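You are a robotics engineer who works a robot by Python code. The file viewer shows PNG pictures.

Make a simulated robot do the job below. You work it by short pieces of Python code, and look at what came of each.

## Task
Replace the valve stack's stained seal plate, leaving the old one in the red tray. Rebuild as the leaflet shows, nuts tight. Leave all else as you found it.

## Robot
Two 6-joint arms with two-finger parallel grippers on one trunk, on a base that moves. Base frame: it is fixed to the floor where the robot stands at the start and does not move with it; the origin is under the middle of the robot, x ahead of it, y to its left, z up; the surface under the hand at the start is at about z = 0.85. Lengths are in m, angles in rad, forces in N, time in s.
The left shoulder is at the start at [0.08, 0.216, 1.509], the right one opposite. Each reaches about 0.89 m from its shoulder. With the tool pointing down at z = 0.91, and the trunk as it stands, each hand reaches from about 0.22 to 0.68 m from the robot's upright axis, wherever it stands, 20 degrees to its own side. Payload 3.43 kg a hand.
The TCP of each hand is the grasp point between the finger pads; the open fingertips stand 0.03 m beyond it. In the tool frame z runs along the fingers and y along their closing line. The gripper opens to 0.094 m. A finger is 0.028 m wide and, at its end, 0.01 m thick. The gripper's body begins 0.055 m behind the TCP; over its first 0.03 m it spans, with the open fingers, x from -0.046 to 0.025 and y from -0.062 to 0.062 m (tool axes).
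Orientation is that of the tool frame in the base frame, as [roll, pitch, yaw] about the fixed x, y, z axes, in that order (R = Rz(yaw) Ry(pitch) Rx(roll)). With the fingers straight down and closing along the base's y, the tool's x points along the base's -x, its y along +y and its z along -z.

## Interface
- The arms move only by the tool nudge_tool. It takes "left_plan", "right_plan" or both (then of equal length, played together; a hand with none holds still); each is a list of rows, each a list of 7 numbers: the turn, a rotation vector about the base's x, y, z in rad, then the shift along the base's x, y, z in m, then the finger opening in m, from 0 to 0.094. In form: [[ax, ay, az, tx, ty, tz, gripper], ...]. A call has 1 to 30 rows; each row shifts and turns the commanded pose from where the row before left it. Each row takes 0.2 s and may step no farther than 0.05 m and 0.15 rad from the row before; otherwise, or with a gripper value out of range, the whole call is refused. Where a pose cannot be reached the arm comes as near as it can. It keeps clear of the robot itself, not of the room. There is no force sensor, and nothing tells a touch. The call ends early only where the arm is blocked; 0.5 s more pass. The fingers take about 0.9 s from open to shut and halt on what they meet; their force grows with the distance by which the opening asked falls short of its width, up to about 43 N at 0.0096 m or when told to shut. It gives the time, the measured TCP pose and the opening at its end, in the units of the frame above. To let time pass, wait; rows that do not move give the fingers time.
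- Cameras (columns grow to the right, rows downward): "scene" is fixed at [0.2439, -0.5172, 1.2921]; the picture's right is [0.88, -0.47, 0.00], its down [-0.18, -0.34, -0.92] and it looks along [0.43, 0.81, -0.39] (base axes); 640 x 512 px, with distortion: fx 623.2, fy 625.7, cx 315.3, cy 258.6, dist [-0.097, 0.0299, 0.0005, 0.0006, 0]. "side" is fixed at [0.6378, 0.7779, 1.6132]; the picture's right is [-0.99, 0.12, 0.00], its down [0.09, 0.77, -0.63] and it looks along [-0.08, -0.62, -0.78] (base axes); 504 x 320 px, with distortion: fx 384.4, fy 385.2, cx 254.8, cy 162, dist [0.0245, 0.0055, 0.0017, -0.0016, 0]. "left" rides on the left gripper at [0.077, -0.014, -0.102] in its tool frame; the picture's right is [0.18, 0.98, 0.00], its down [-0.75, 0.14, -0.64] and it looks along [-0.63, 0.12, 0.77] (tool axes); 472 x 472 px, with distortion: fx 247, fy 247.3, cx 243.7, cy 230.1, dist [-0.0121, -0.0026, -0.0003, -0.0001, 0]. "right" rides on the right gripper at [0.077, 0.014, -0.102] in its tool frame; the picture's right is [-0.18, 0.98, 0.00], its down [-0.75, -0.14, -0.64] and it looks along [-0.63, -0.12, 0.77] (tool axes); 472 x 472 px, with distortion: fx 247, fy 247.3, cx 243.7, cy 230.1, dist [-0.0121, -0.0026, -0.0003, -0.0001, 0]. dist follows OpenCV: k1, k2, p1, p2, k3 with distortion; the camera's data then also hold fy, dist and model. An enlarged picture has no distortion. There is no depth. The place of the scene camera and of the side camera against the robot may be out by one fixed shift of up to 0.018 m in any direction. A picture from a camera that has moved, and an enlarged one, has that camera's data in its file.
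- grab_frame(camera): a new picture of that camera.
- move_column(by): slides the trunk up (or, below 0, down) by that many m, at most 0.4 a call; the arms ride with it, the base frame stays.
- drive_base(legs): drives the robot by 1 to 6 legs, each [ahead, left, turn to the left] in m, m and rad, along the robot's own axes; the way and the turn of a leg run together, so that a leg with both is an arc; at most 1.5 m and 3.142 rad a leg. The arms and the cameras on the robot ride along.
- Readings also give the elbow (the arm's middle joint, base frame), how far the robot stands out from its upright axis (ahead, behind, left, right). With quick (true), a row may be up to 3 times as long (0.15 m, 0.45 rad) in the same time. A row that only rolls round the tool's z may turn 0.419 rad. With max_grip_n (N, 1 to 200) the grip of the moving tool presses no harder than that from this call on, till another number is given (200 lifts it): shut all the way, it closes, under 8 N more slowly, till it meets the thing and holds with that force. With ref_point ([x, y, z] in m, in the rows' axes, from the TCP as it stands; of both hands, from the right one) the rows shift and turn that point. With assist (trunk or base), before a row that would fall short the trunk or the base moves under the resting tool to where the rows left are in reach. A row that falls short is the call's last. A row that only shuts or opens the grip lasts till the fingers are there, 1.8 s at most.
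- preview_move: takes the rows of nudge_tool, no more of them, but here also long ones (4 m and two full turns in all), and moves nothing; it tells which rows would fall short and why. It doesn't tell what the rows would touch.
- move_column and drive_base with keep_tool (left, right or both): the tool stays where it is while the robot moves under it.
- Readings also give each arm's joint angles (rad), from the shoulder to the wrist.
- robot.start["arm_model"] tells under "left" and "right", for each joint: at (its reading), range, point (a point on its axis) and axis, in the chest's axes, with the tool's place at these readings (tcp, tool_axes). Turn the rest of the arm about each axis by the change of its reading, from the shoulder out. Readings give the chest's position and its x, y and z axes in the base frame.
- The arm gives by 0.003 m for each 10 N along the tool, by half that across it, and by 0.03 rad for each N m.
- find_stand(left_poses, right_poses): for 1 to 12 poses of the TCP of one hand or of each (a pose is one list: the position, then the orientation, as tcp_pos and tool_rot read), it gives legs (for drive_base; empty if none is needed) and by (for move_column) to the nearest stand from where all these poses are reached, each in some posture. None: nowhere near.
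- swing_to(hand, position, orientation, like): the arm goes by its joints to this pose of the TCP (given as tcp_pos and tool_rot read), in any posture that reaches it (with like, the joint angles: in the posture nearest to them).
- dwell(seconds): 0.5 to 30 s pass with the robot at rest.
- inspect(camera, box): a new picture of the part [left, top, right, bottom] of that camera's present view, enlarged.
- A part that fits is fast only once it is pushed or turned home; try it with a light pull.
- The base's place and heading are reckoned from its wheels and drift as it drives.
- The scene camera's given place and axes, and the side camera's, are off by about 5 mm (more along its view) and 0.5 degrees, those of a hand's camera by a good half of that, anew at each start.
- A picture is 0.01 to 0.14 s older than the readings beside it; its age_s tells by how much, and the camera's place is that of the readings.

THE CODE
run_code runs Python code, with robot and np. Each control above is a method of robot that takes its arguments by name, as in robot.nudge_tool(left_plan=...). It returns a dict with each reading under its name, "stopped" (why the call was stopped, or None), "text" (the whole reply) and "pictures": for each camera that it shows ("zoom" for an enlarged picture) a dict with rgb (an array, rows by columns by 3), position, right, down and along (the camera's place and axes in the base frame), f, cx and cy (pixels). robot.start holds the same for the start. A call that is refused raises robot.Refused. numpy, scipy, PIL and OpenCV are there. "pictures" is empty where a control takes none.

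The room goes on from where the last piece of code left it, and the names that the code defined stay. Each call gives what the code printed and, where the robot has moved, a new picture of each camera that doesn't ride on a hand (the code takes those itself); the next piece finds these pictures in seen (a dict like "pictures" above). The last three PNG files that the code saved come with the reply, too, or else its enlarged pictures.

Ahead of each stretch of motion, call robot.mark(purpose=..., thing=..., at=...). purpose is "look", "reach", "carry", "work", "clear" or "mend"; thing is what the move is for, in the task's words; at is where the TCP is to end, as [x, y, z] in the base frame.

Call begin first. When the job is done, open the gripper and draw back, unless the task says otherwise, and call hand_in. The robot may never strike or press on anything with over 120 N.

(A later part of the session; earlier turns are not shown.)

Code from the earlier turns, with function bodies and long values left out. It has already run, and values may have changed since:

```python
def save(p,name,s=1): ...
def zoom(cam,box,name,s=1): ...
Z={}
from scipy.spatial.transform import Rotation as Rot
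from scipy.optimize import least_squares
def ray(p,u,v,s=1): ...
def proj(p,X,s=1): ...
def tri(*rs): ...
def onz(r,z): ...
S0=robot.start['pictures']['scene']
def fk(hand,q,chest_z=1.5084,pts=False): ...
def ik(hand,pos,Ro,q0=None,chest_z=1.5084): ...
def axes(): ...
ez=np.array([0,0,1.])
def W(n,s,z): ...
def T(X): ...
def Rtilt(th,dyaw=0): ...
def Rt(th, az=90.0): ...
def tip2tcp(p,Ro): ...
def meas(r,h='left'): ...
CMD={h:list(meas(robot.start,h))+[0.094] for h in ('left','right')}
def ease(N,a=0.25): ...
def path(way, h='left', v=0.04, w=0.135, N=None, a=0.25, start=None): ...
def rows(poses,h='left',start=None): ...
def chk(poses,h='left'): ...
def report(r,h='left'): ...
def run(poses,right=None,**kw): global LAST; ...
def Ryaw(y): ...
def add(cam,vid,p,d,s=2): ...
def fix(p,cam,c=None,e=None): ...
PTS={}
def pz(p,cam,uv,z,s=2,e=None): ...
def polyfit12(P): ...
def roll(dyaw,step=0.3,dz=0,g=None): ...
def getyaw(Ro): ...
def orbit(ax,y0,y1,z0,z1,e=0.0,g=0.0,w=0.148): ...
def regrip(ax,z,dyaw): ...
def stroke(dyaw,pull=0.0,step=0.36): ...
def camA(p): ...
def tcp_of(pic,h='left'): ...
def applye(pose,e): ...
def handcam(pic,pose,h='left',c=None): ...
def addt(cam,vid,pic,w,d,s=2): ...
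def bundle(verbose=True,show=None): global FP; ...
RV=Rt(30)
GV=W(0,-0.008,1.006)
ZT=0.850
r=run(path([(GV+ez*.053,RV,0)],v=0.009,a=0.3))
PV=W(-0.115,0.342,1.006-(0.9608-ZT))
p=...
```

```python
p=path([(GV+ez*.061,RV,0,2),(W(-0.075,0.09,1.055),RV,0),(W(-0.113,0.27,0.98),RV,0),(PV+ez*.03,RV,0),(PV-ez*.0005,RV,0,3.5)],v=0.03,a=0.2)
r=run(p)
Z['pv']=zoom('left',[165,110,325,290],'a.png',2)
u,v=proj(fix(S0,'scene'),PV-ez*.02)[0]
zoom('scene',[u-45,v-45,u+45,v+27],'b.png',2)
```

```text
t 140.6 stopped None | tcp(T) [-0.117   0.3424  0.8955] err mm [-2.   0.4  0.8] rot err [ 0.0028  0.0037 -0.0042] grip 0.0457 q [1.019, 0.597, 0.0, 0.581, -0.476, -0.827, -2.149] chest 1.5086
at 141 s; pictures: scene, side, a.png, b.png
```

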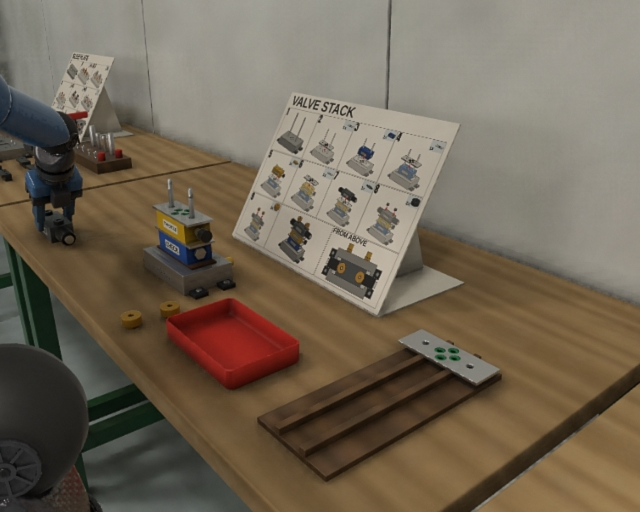

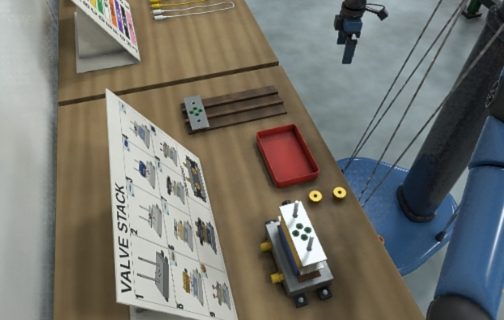

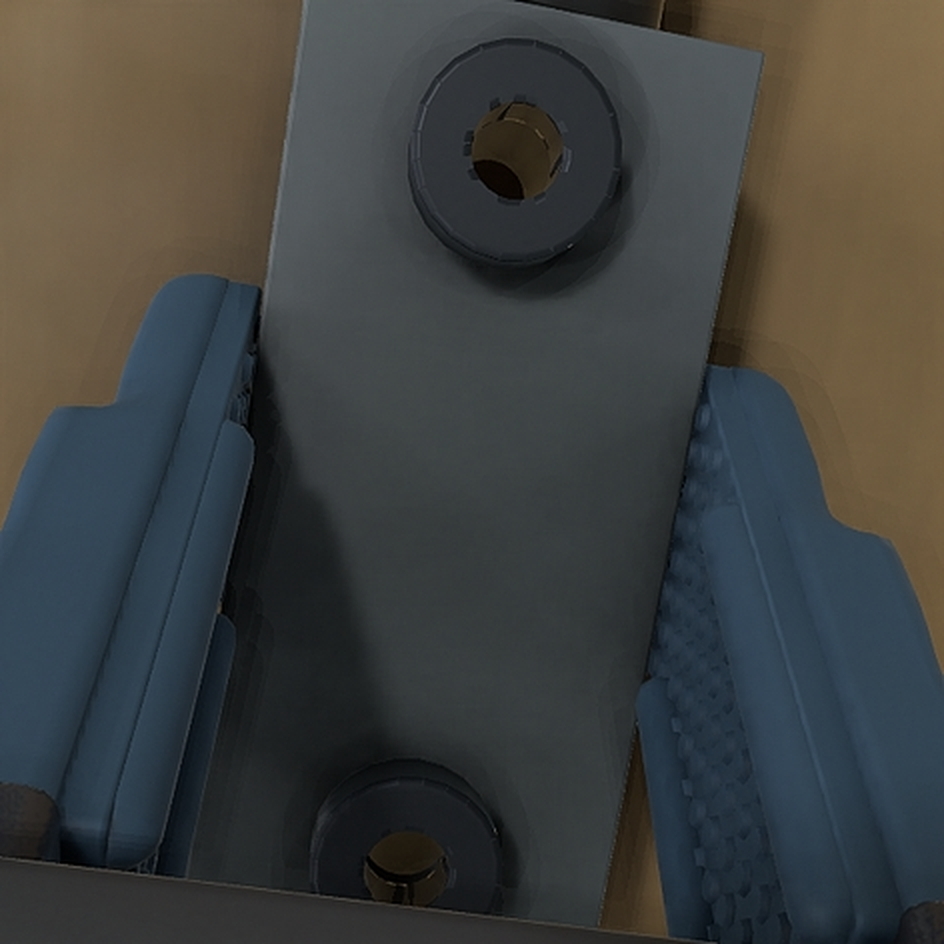

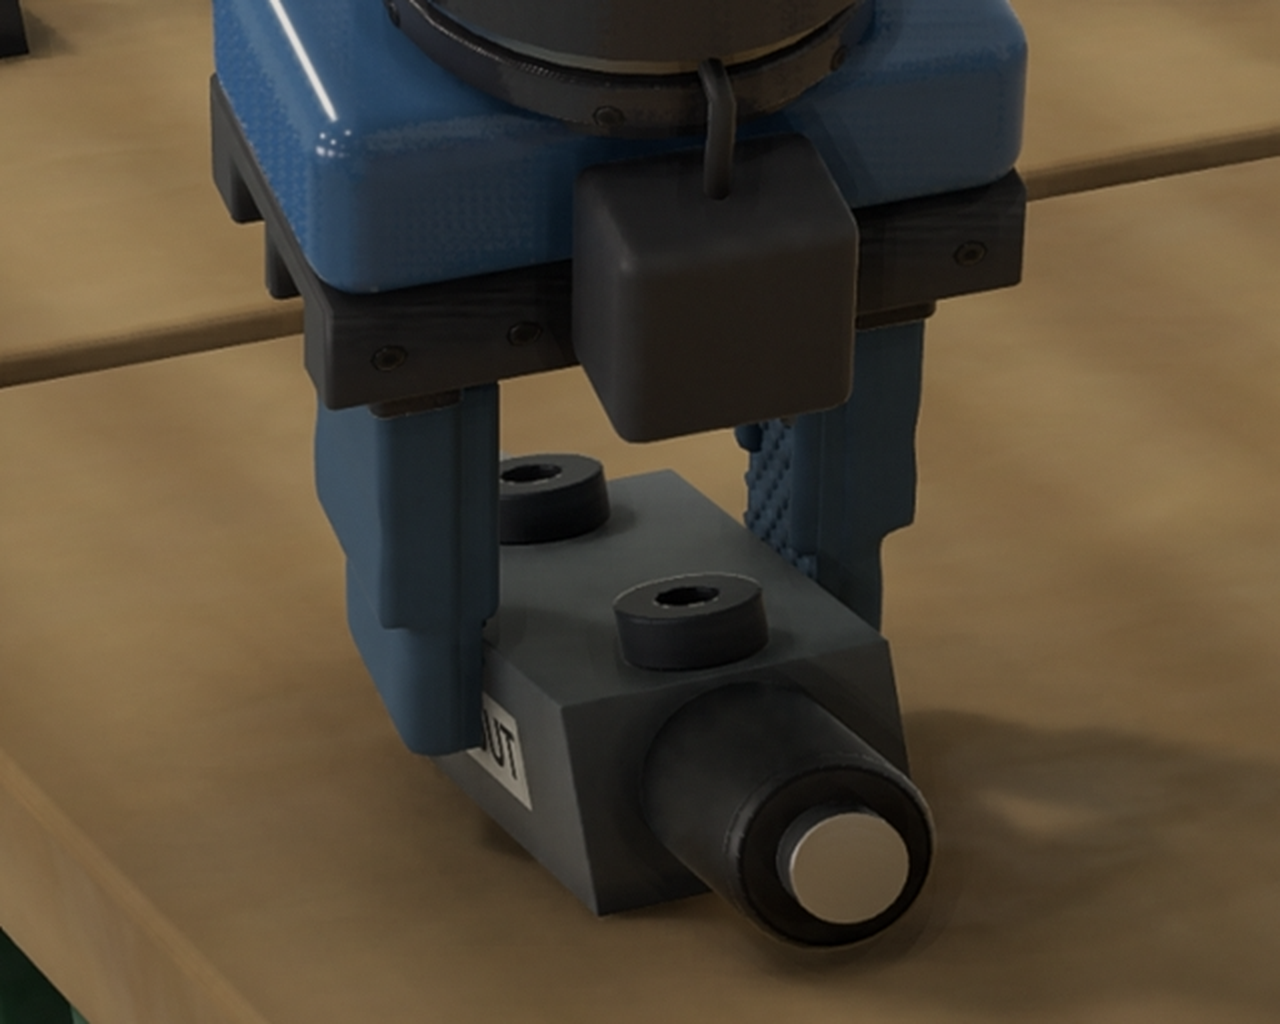

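```python
robot.mark(purpose='clear',thing='IN/OUT valve',at=list(map(float,PV+ez*.04)))
r=run([(PV-ez*.0005,RV,0.060)])
Z['pv_o']=zoom('left',[165,110,325,290],'c.png',2)
GT=W(0,-0.009,0.9741)
robot.mark(purpose='reach',thing='throttle block with its seal plate',at=list(map(float,GT)))
p=path([(PV+ez*.04,RV,.062,1.5),(W(-0.105,0.22,1.0),RV,.064),(W(-0.05,0.05,1.052),RV,.066),(W(0,-0.009,1.048),RV,.066),(GT+ez*.035,RV,.062,1.5),(GT,RV,.058,2)],v=0.04,a=0.15)
chk(p)
for q in p: print(T(q[0]),end=' ')
r=run(p)
Z['gt_o']=zoom('left',[165,90,325,290],'a.png',2)
zoom('scene',[135,170,235,250],'b.png',2)
```

```text
t 141.6 stopped None | tcp(T) [-0.1154  0.3432  0.8968] err mm [-0.4  1.2  2.1] rot err [ 0.0028  0.0037 -0.0042] grip 0.0605 q [1.019, 0.606, 0.0, 0.565, -0.478, -0.822, -2.147] chest 1.5083
left 18 rows; worst 0.0 at 0 min [ 0.25  0.17  0.    0.6  -0.53 -1.78 -2.28] max [ 1.02  0.59  0.    1.72 -0.39 -0.84 -1.66]
[-0.115   0.342   0.8999] [-0.115  0.342  0.915] [-0.115   0.3418  0.9372] [-0.1141  0.323   0.9578] [-0.1116  0.2836  0.9765] [-0.1076  0.2392  0.9928] [-0.102   0.2026  1.007 ] [-0.0941  0.1665  1.0217] [-0.0838  0.1299  1.0353] [-0.071   0.0941  1.046 ] [-0.0556  0.0604  1.0516] [-0.0317  0.0254  1.0515] [-0.0029 -0.006   1.0492] [ 0.    -0.009  1.035] [ 0.     -0.009   1.0058] [ 0.    -0.009  0.987] [ 0.     -0.009   0.9771] [ 0.     -0.009   0.9741] t 145.4 stopped None | tcp(T) [-0.0019 -0.0082  0.9748] err mm [-1.9  0.8  0.7] rot err [ 0.0046  0.0049 -0.0007] grip 0.0595 q [0.248, 0.297, 0.0, 1.323, -0.529, -1.583, -1.656] chest 1.5082
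at 145 s; pictures: scene, side, c.png, a.png, b.png
```

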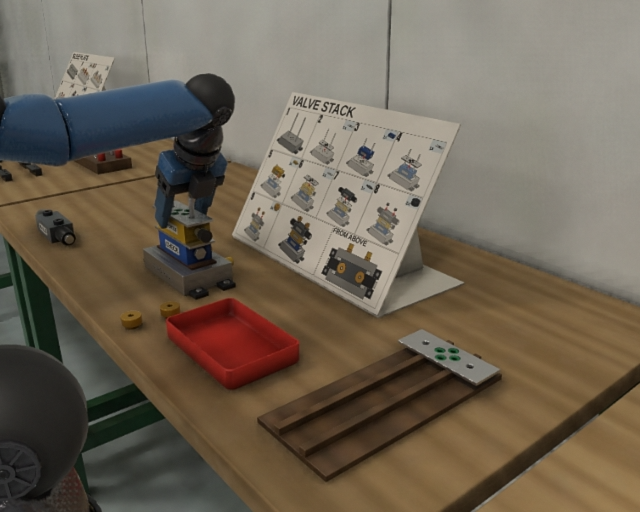

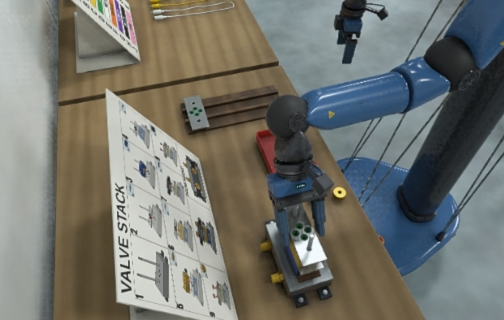

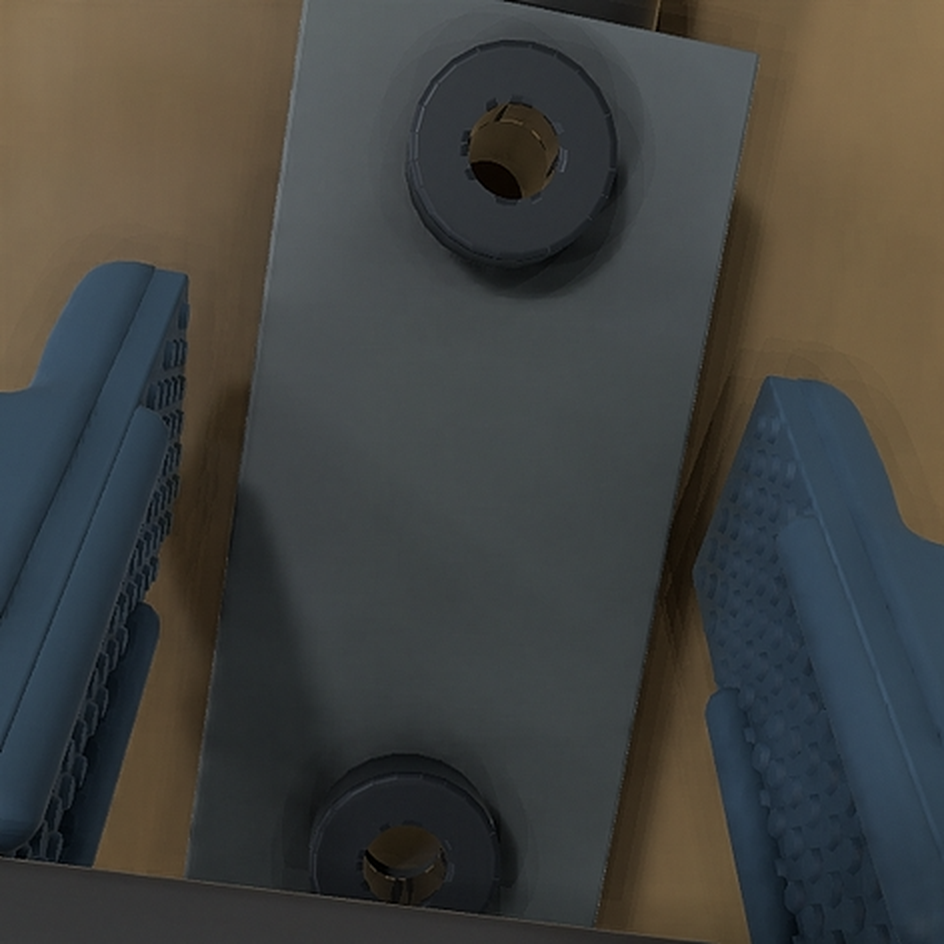

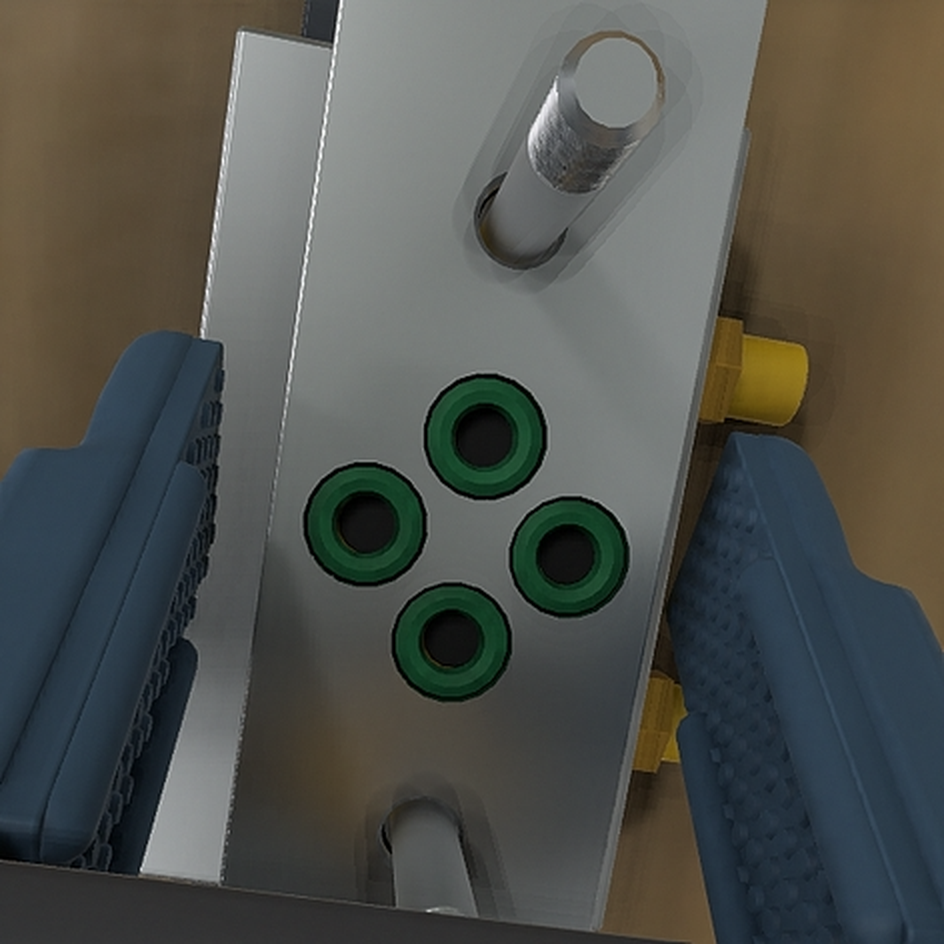

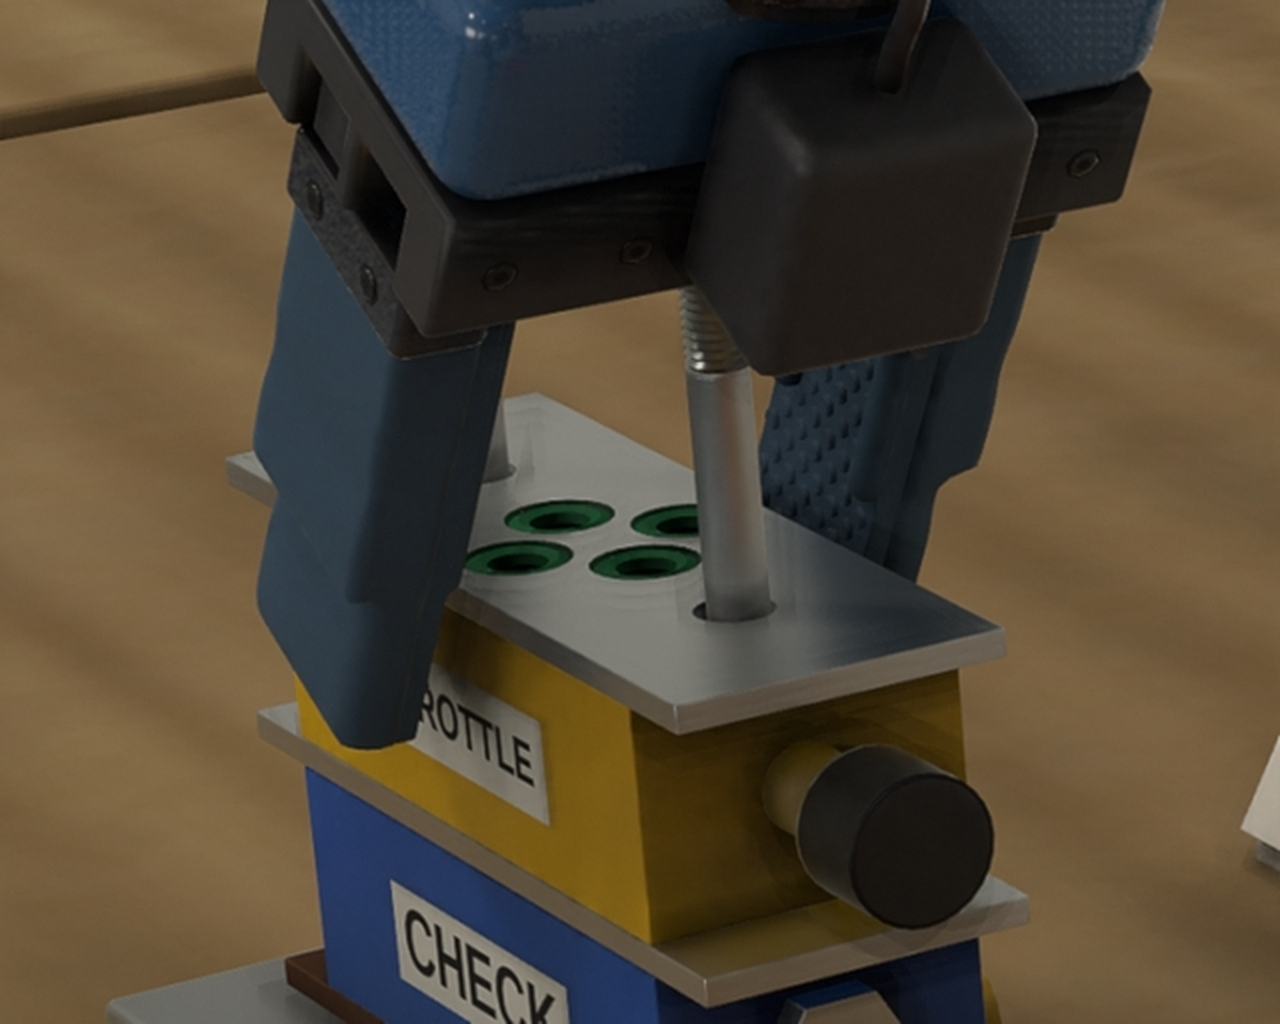

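```python
r=run([(GT,RV,.056),(GT,RV,0)])
Z['gt']=zoom('left',[165,90,325,290],'a.png',2)
PT=W(-0.115,0.17-0.009,0.9741-(0.9249-ZT))
if 0.042<r['left_grip_width']<0.048:
    robot.mark(purpose='carry',thing='throttle block with its seal plate',at=list(map(float,PT)))
    r=run(path([(GT+ez*.025,RV,0)],v=0.008,a=0.3))
    Z['gt2']=zoom('left',[165,90,325,290],'c.png',2)
zoom('scene',[135,170,235,250],'b.png',2)
```

```text
t 146.7 stopped None | tcp(T) [-0.0015 -0.0083  0.975 ] err mm [-1.5  0.7  0.9] rot err [ 0.0049  0.0032 -0.0017] grip 0.0456 q [0.248, 0.297, 0.0, 1.325, -0.527, -1.581, -1.658] chest 1.5085
t 148.0 stopped None | tcp(T) [ 0.0006 -0.0097  0.9991] err mm [ 0.6 -0.7  0. ] rot err [ 0.002   0.0026 -0.0037] grip 0.0456 q [0.248, 0.291, 0.0, 1.412, -0.529, -1.653, -1.698] chest 1.5099
at 148 s; pictures: scene, side, a.png, c.png, b.png
```

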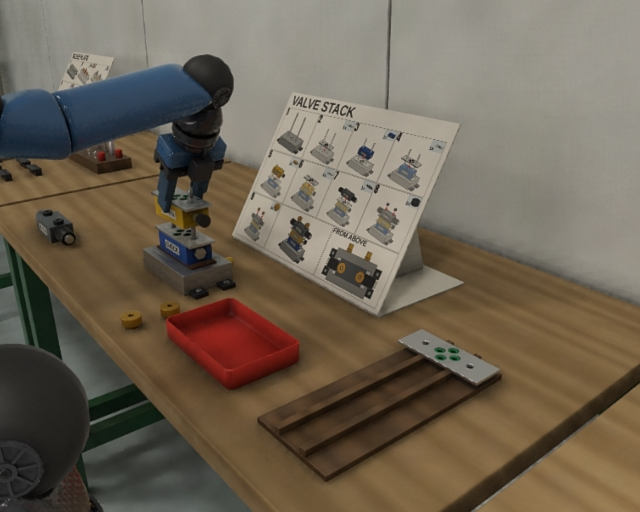

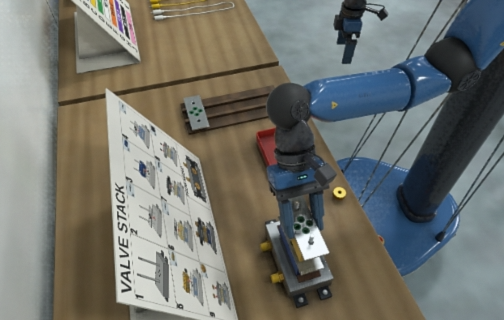

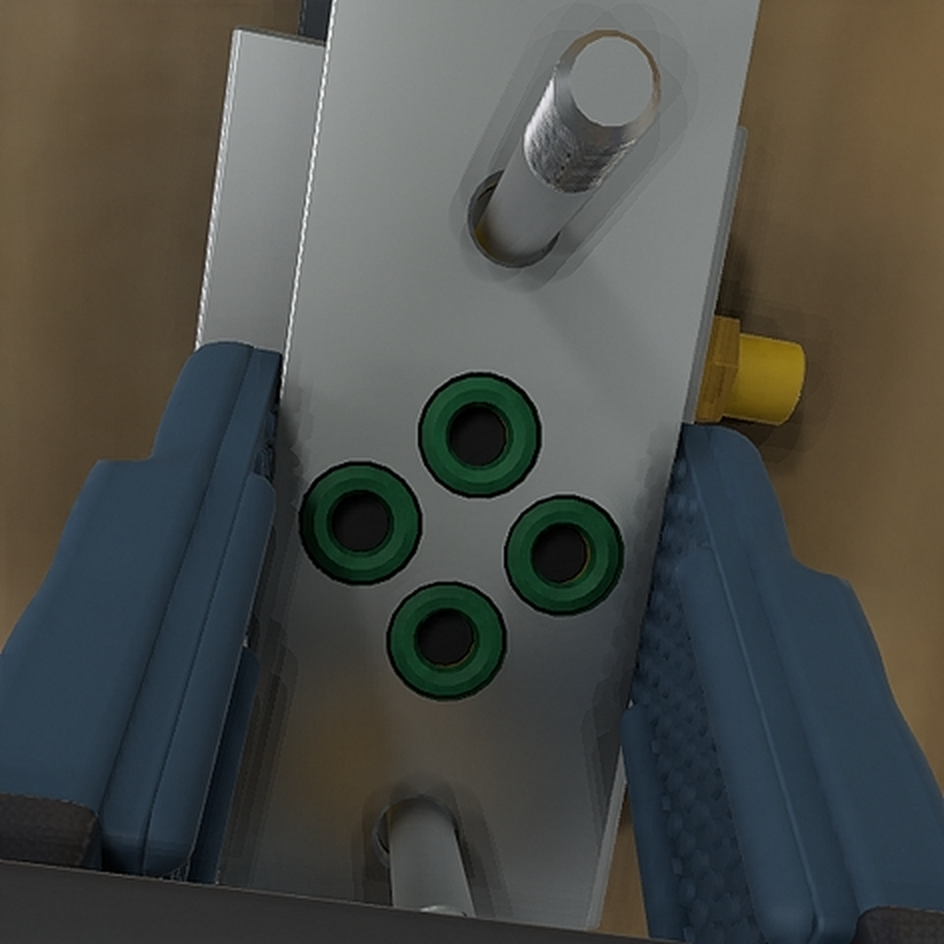

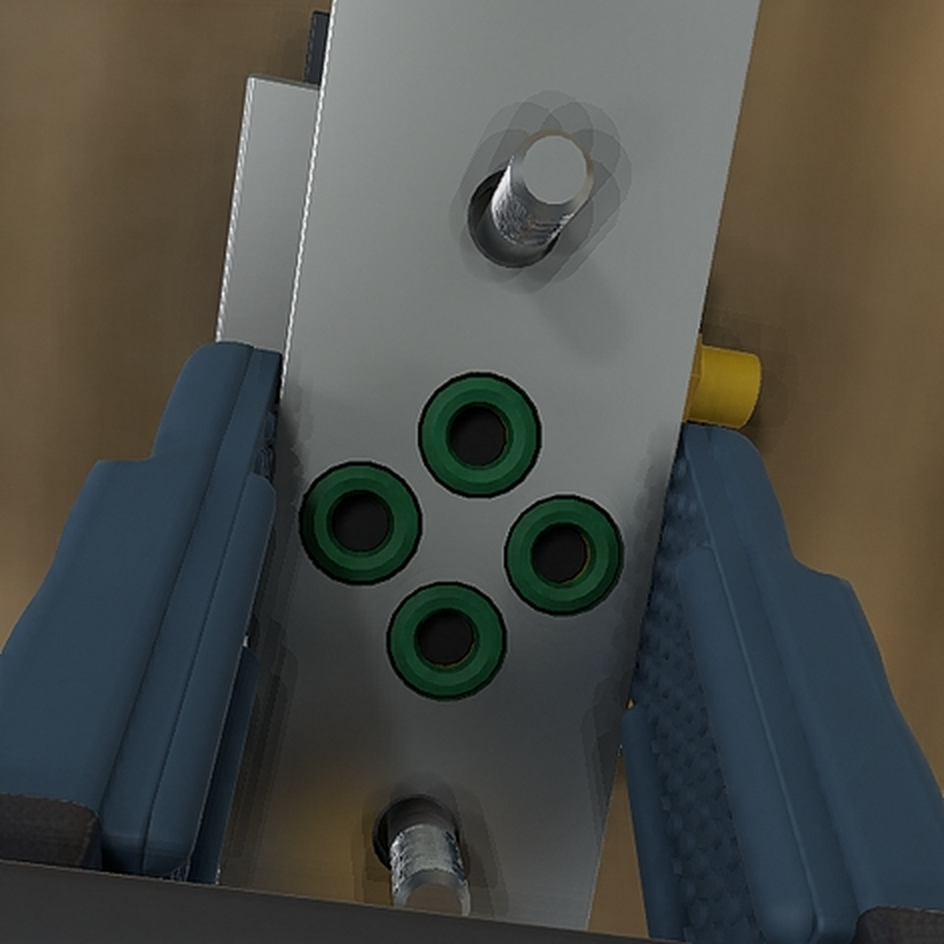

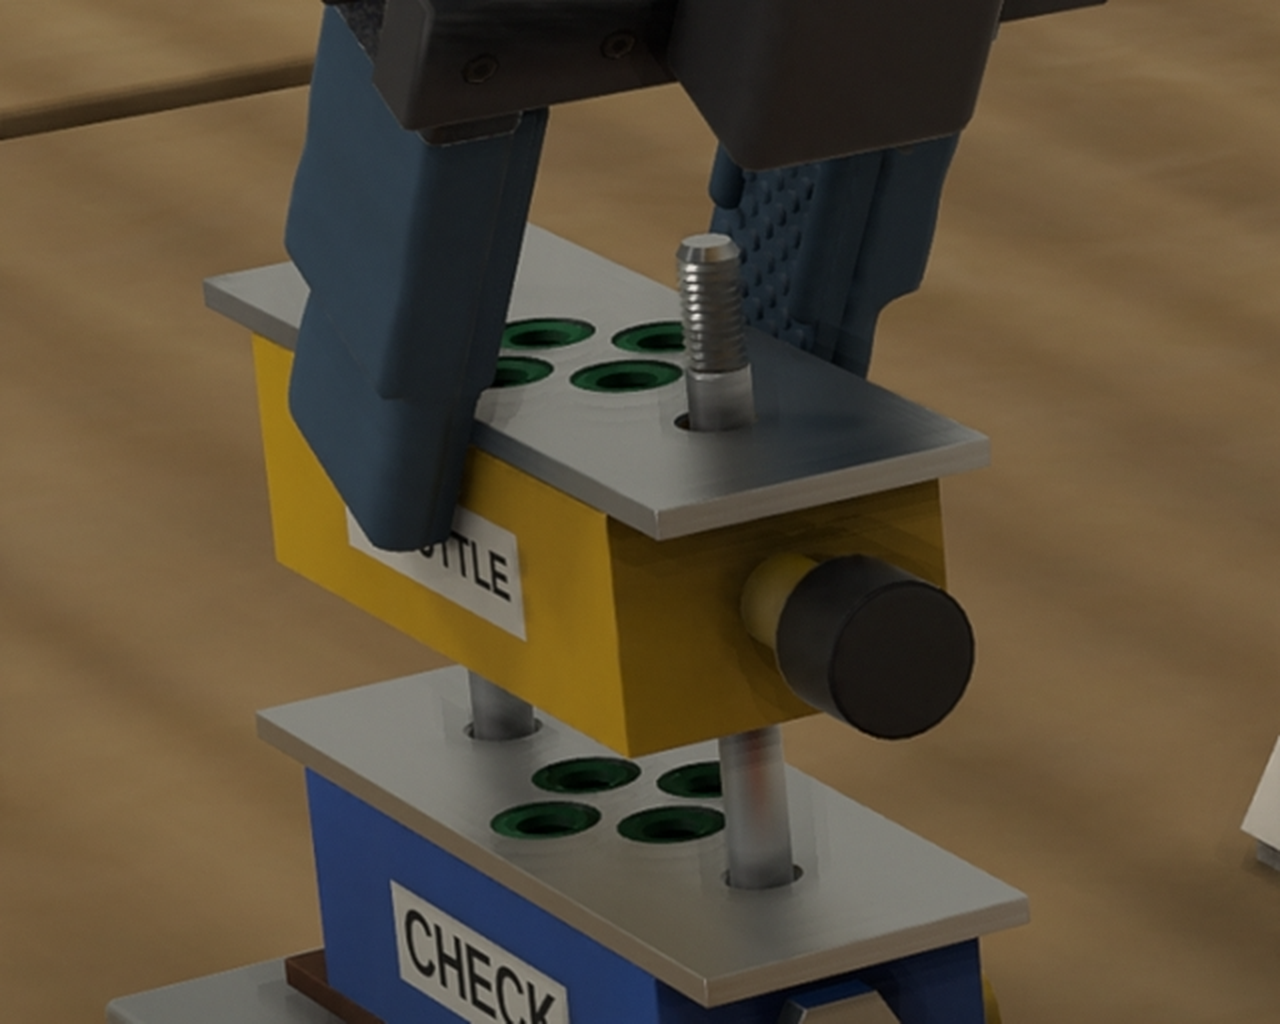

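```python
en,es=axes()
r=run(path([(GT+ez*.089+en*.0007,RV,0)],v=0.012,a=0.25))
Z['ref_t_sc']=zoom('scene',[135,150,235,230],'b.png',2);Z['ref_t_l']=zoom('left',[165,90,325,290],'c.png',2)
p=path([(GT+ez*.097+en*.0007,RV,0,2),(W(-0.085,0.05,1.062),RV,0),(W(-0.114,0.135,0.985),RV,0),(PT+ez*.03,RV,0),(PT-ez*.0008,RV,0,3.5)],v=0.03,a=0.2)
chk(p);r=run(p)
Z['pt']=zoom('left',[165,90,325,290],'a.png',2)
```

```text
t 149.9 stopped None | tcp(T) [ 0.0004 -0.0088  1.0649] err mm [-0.3  0.2  1.8] rot err [ 0.0017  0.0043 -0.0027] grip 0.0456 q [0.248, 0.318, 0.0, 1.58, -0.545, -1.82, -1.799] chest 1.5093
left 18 rows; worst 0.0 at 0 min [ 0.25  0.08  0.    1.28 -0.54 -1.83 -2.05] max [ 0.71  0.32  0.    1.85 -0.46 -1.19 -1.8 ]
t 153.5 stopped None | tcp(T) [-0.1155  0.1616  0.9   ] err mm [-0.5  0.6  1.6] rot err [ 0.0059  0.0033 -0.0037] grip 0.0456 q [0.709, 0.143, 0.0, 1.297, -0.487, -1.199, -1.977] chest 1.5089
at 154 s; pictures: scene, side, b.png, c.png, a.png
```

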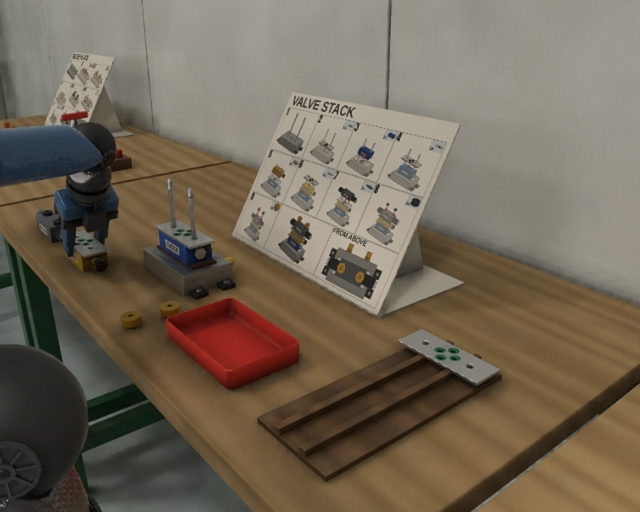

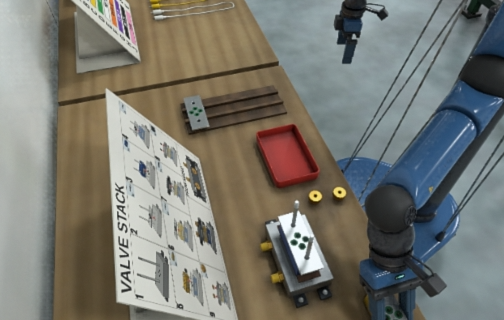

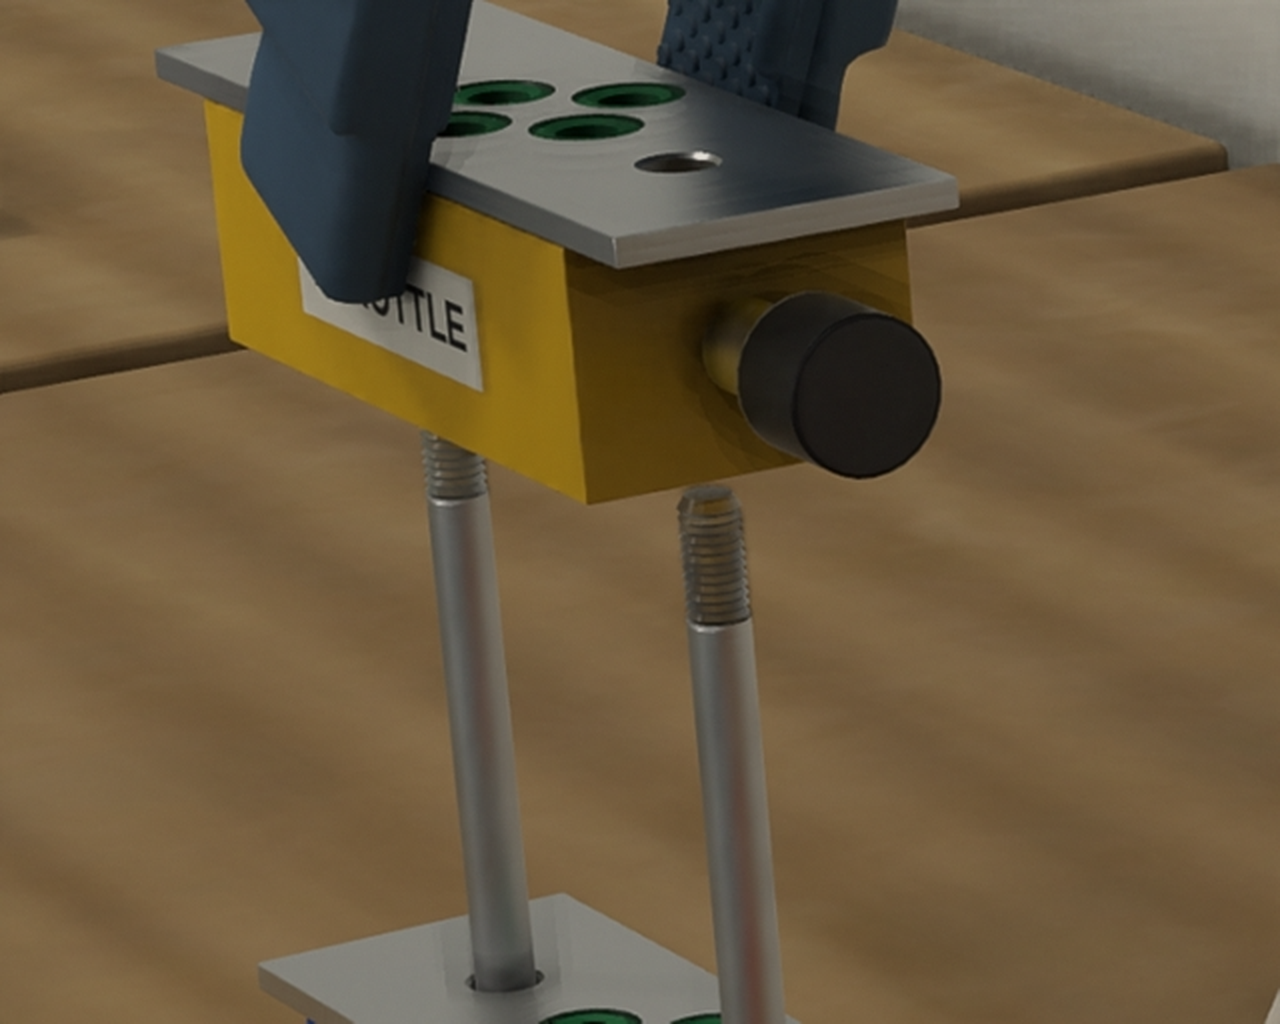

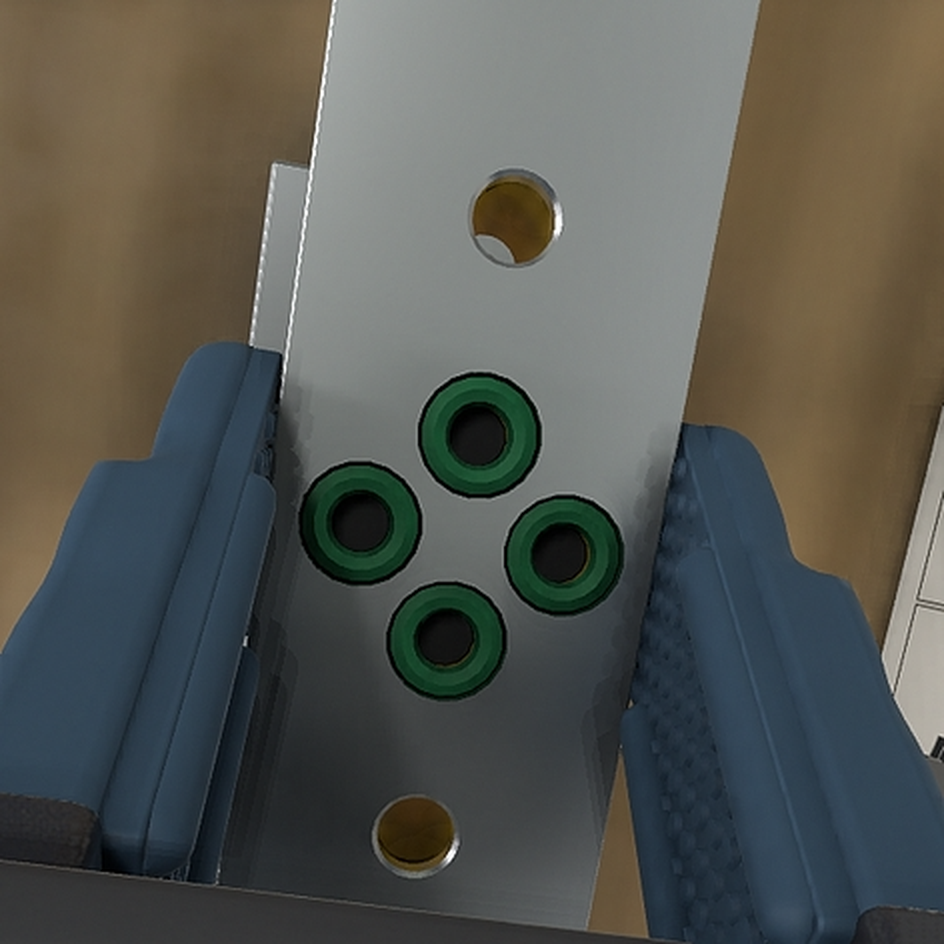

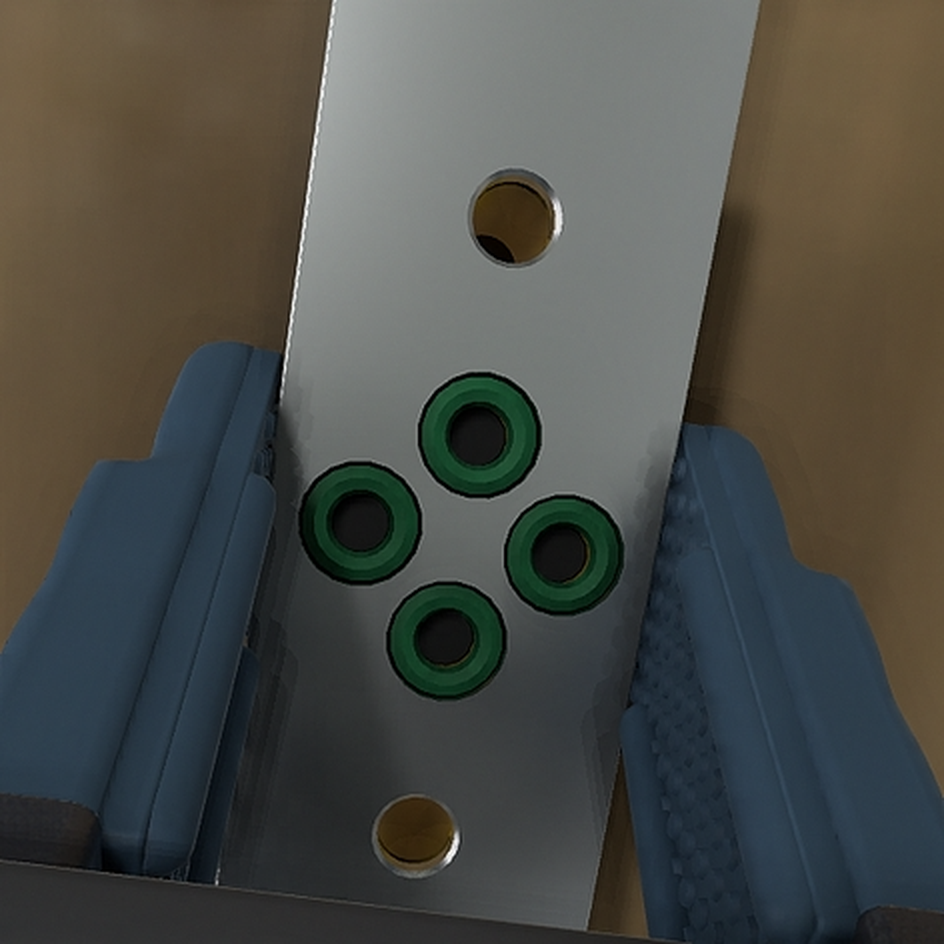

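```python
robot.mark(purpose='clear',thing='throttle block with its seal plate',at=list(map(float,PT+ez*.04)))
r=run([(PT-ez*.0008,RV,0.060)])
Z['pt_o']=zoom('left',[165,90,325,290],'c.png',2)
RC=Rt(50);GC=W(0.0005,-0.019,0.9408)
robot.mark(purpose='reach',thing='check block with its seal plate',at=list(map(float,GC)))
p=path([(PT+ez*.04,RV,.062,1.5),(W(-0.11,0.09,1.0),Rt(36),.064),(W(-0.06,0.0,1.052),Rt(46),.066),(W(0.0005,-0.032,1.048),RC,.066),(W(0.0005,-0.030,0.985),RC,.064,1.3),(W(0.0005,-0.026,0.962),RC,.062,1.5)],v=0.04,a=0.15)
chk(p)
for q in p: print(T(q[0]),end=' ')
r=run(p)
Z['gc_o']=zoom('left',[150,60,340,300],'a.png',2)
zoom('side',[255,160,345,290],'b.png',2)
```

```text
t 154.3 stopped None | tcp(T) [-0.1151  0.1617  0.8996] err mm [-0.1  0.7  1.2] rot err [ 0.0059  0.0033 -0.0037] grip 0.0599 q [0.709, 0.145, 0.0, 1.293, -0.487, -1.197, -1.977] chest 1.5088
left 14 rows; worst 0.0 at 0 min [ 0.08  0.03  0.    1.09 -0.88 -1.75 -2.04] max [ 0.71  0.33  0.    1.76 -0.47 -1.21 -1.4 ]
[-0.115   0.161   0.9045] [-0.115   0.161   0.9228] [-0.115   0.1582  0.9483] [-0.114   0.1295  0.9744] [-0.1105  0.0927  0.9981] [-0.1013  0.0615  1.0204] [-0.0847  0.029   1.0414] [-0.0626  0.0022  1.0519] [-0.0243 -0.0205  1.0509] [ 0.0005 -0.032   1.0473] [ 0.0005 -0.0314  1.0214] [ 0.0005 -0.0301  0.986 ] [ 0.0005 -0.0273  0.9677] [ 0.0005 -0.026   0.962 ] t 158.1 stopped None | tcp(T) [ 0.0003 -0.0242  0.9646] err mm [-0.2  1.8  2.6] rot err [0.005  0.0026 0.    ] grip 0.0628 q [0.098, 0.332, 0.0, 1.094, -0.873, -1.541, -1.408] chest 1.5088
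at 158 s; pictures: scene, side, c.png, a.png, b.png
```

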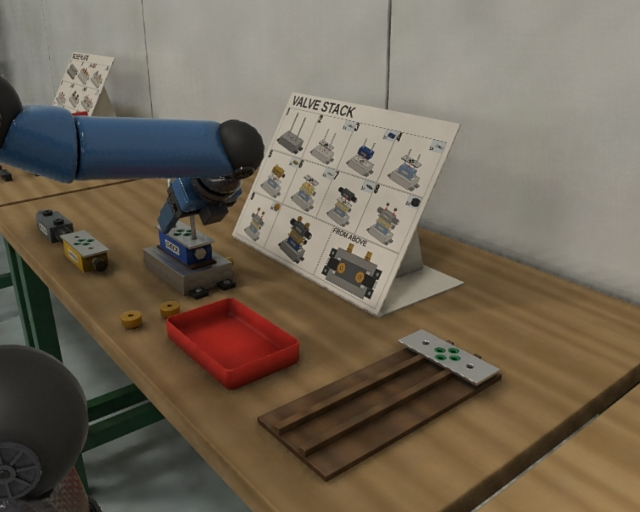

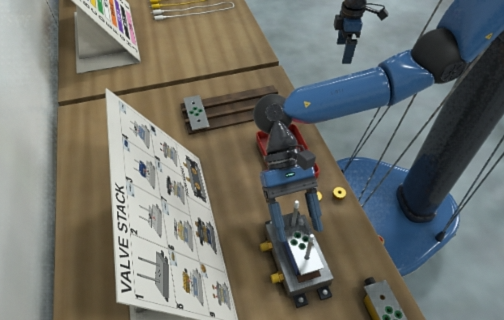

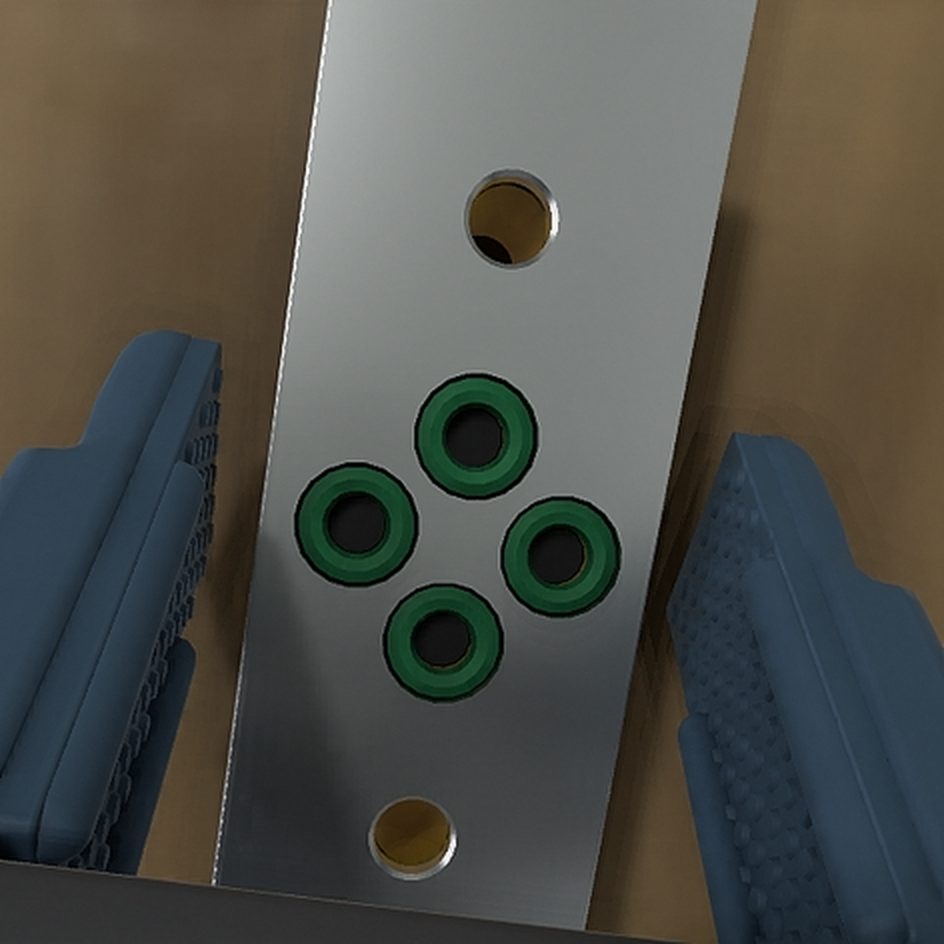

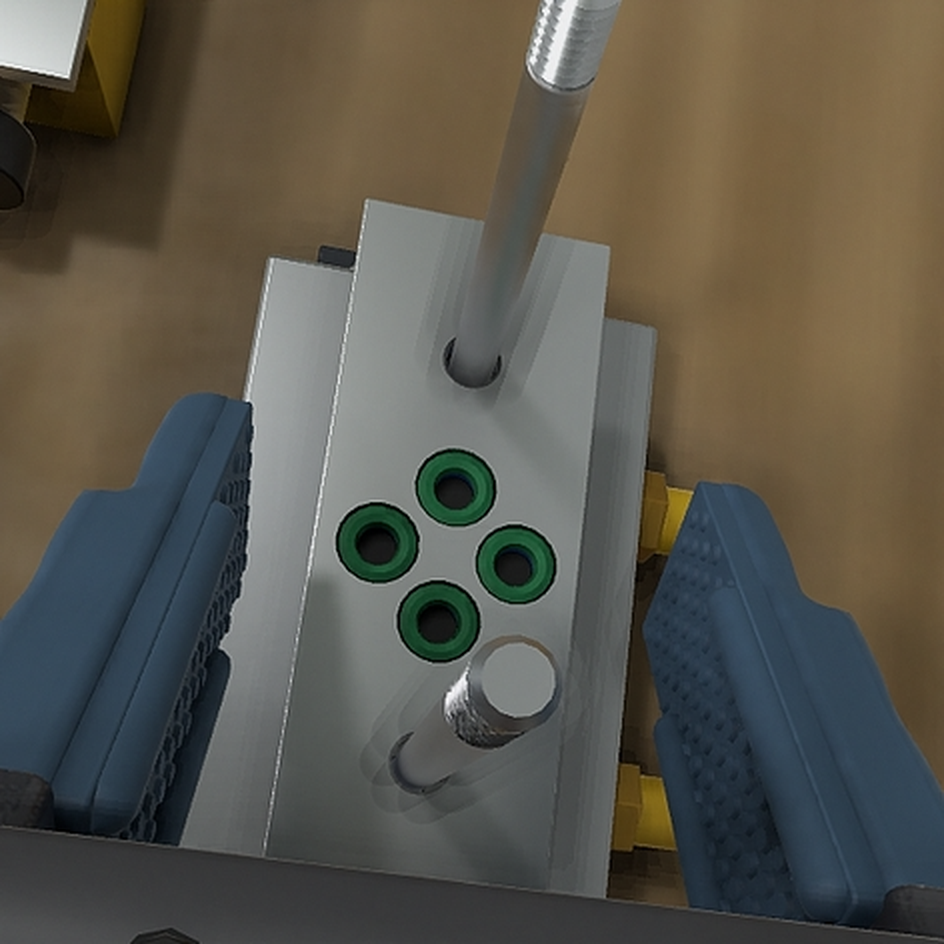

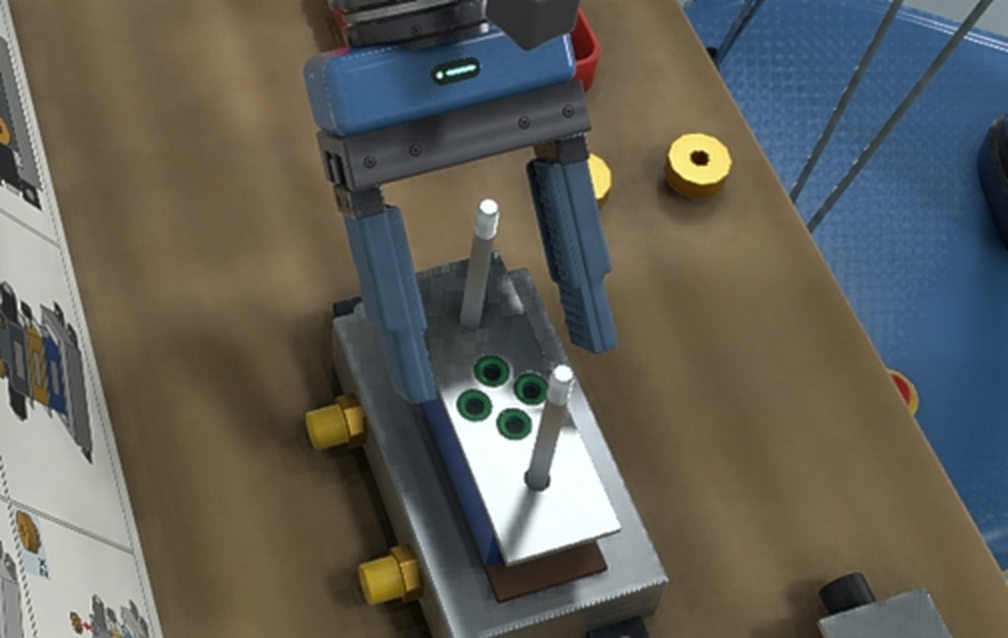

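```python
def locate(pic,d,s=2,verbose=True):
    P0=tcp_of(pic);X=np.array([PTS[k] if isinstance(k,str) else k for k in d]);U=np.array(list(d.values()),float)
    f=lambda e:np.r_[((proj(handcam(pic,applye(P0,e)),X,s)-U)/1.5).ravel(),e/[.001,.001,.001,.002,.002,.002]]
    so=least_squares(f,np.zeros(6),x_scale=1e-3);p,Ro=applye(P0,so.x)
    if verbose: print('true tcp',T(p),'vs cmd mm',((T(p)-T(CMD['left'][0]))*1e3).round(1),'rot (n,s,z) mrad',(np.stack([en,es,ez])@Rot.from_matrix(Ro@CMD['left'][1].T).as_rotvec()*1e3).round(1),'res',np.abs(so.fun[:-6]*1.5).max().round(1))
    return p,Ro
P=locate(Z['gc_o'],dict(bFL=(269,259),bBL=(656,329),p2FL=(366,200),studR=(518,682)))
hc=handcam(Z['gc_o'],P);o,d=ray(hc,480,876,2);ot=P[1].T@(o-P[0]);dt=P[1].T@d
print('cam in tool',ot,'edge',ot+dt*(-0.055-ot[2])/dt[2],ot+dt*(0.025-ot[0])/dt[0])
for k,uv in dict(p2BL=(610,248),r1=(456,487),r2=(377,542),r3=(516,564),r4=(439,621)).items(): print(k,T(onz(ray(hc,*uv,2),.9249)))
```

```text
true tcp [ 0.0002 -0.0236  0.9633] vs cmd mm [-0.3  2.4  1.3] rot (n,s,z) mrad [ 3.6  2.8 -2.8] res 1.7
cam in tool [ 0.0749 -0.0134 -0.0967] edge [ 0.0232 -0.0029 -0.055 ] [ 0.025  -0.0032 -0.0565]
p2BL [0.0228 0.0636 0.9249]
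r1 [-0.0001  0.0124  0.9249]
r2 [-0.0123  0.0004  0.9249]
r3 [0.0118 0.0003 0.9249]
r4 [-0.0002 -0.0116  0.9249]
at 158 s; pictures: none, as the robot has not moved
```

```python
GC=W(0.0005,-0.0205,0.9403)
r=run(path([(GC,RC,.058)],v=0.008,a=0.3)+[(GC,RC,0)])
Z['gc']=zoom('left',[150,60,340,300],'a.png',2)
PC=W(-0.115,-0.0205,0.9403-(0.8889-ZT))
if 0.042<r['left_grip_width']<0.048:
    robot.mark(purpose='carry',thing='check block with its seal plate',at=list(map(float,PC)))
    r=run(path([(GC+ez*.025,RC,0)],v=0.008,a=0.3))
    Z['gc2']=zoom('left',[150,60,340,300],'c.png',2)
zoom('scene',[135,195,245,283],'b.png',2)
```

```text
t 160.4 stopped None | tcp(T) [ 0.0001 -0.0202  0.9411] err mm [-0.4  0.3  0.8] rot err [ 0.0029  0.0029 -0.0032] grip 0.0457 q [0.106, 0.356, 0.0, 0.981, -0.878, -1.48, -1.347] chest 1.5088
t 161.7 stopped None | tcp(T) [ 0.0003 -0.0211  0.9657] err mm [-0.2 -0.6  0.4] rot err [-0.0006  0.0055 -0.0034] grip 0.0457 q [0.106, 0.33, 0.0, 1.107, -0.871, -1.543, -1.422] chest 1.5088
at 162 s; pictures: scene, side, a.png, c.png, b.png
```

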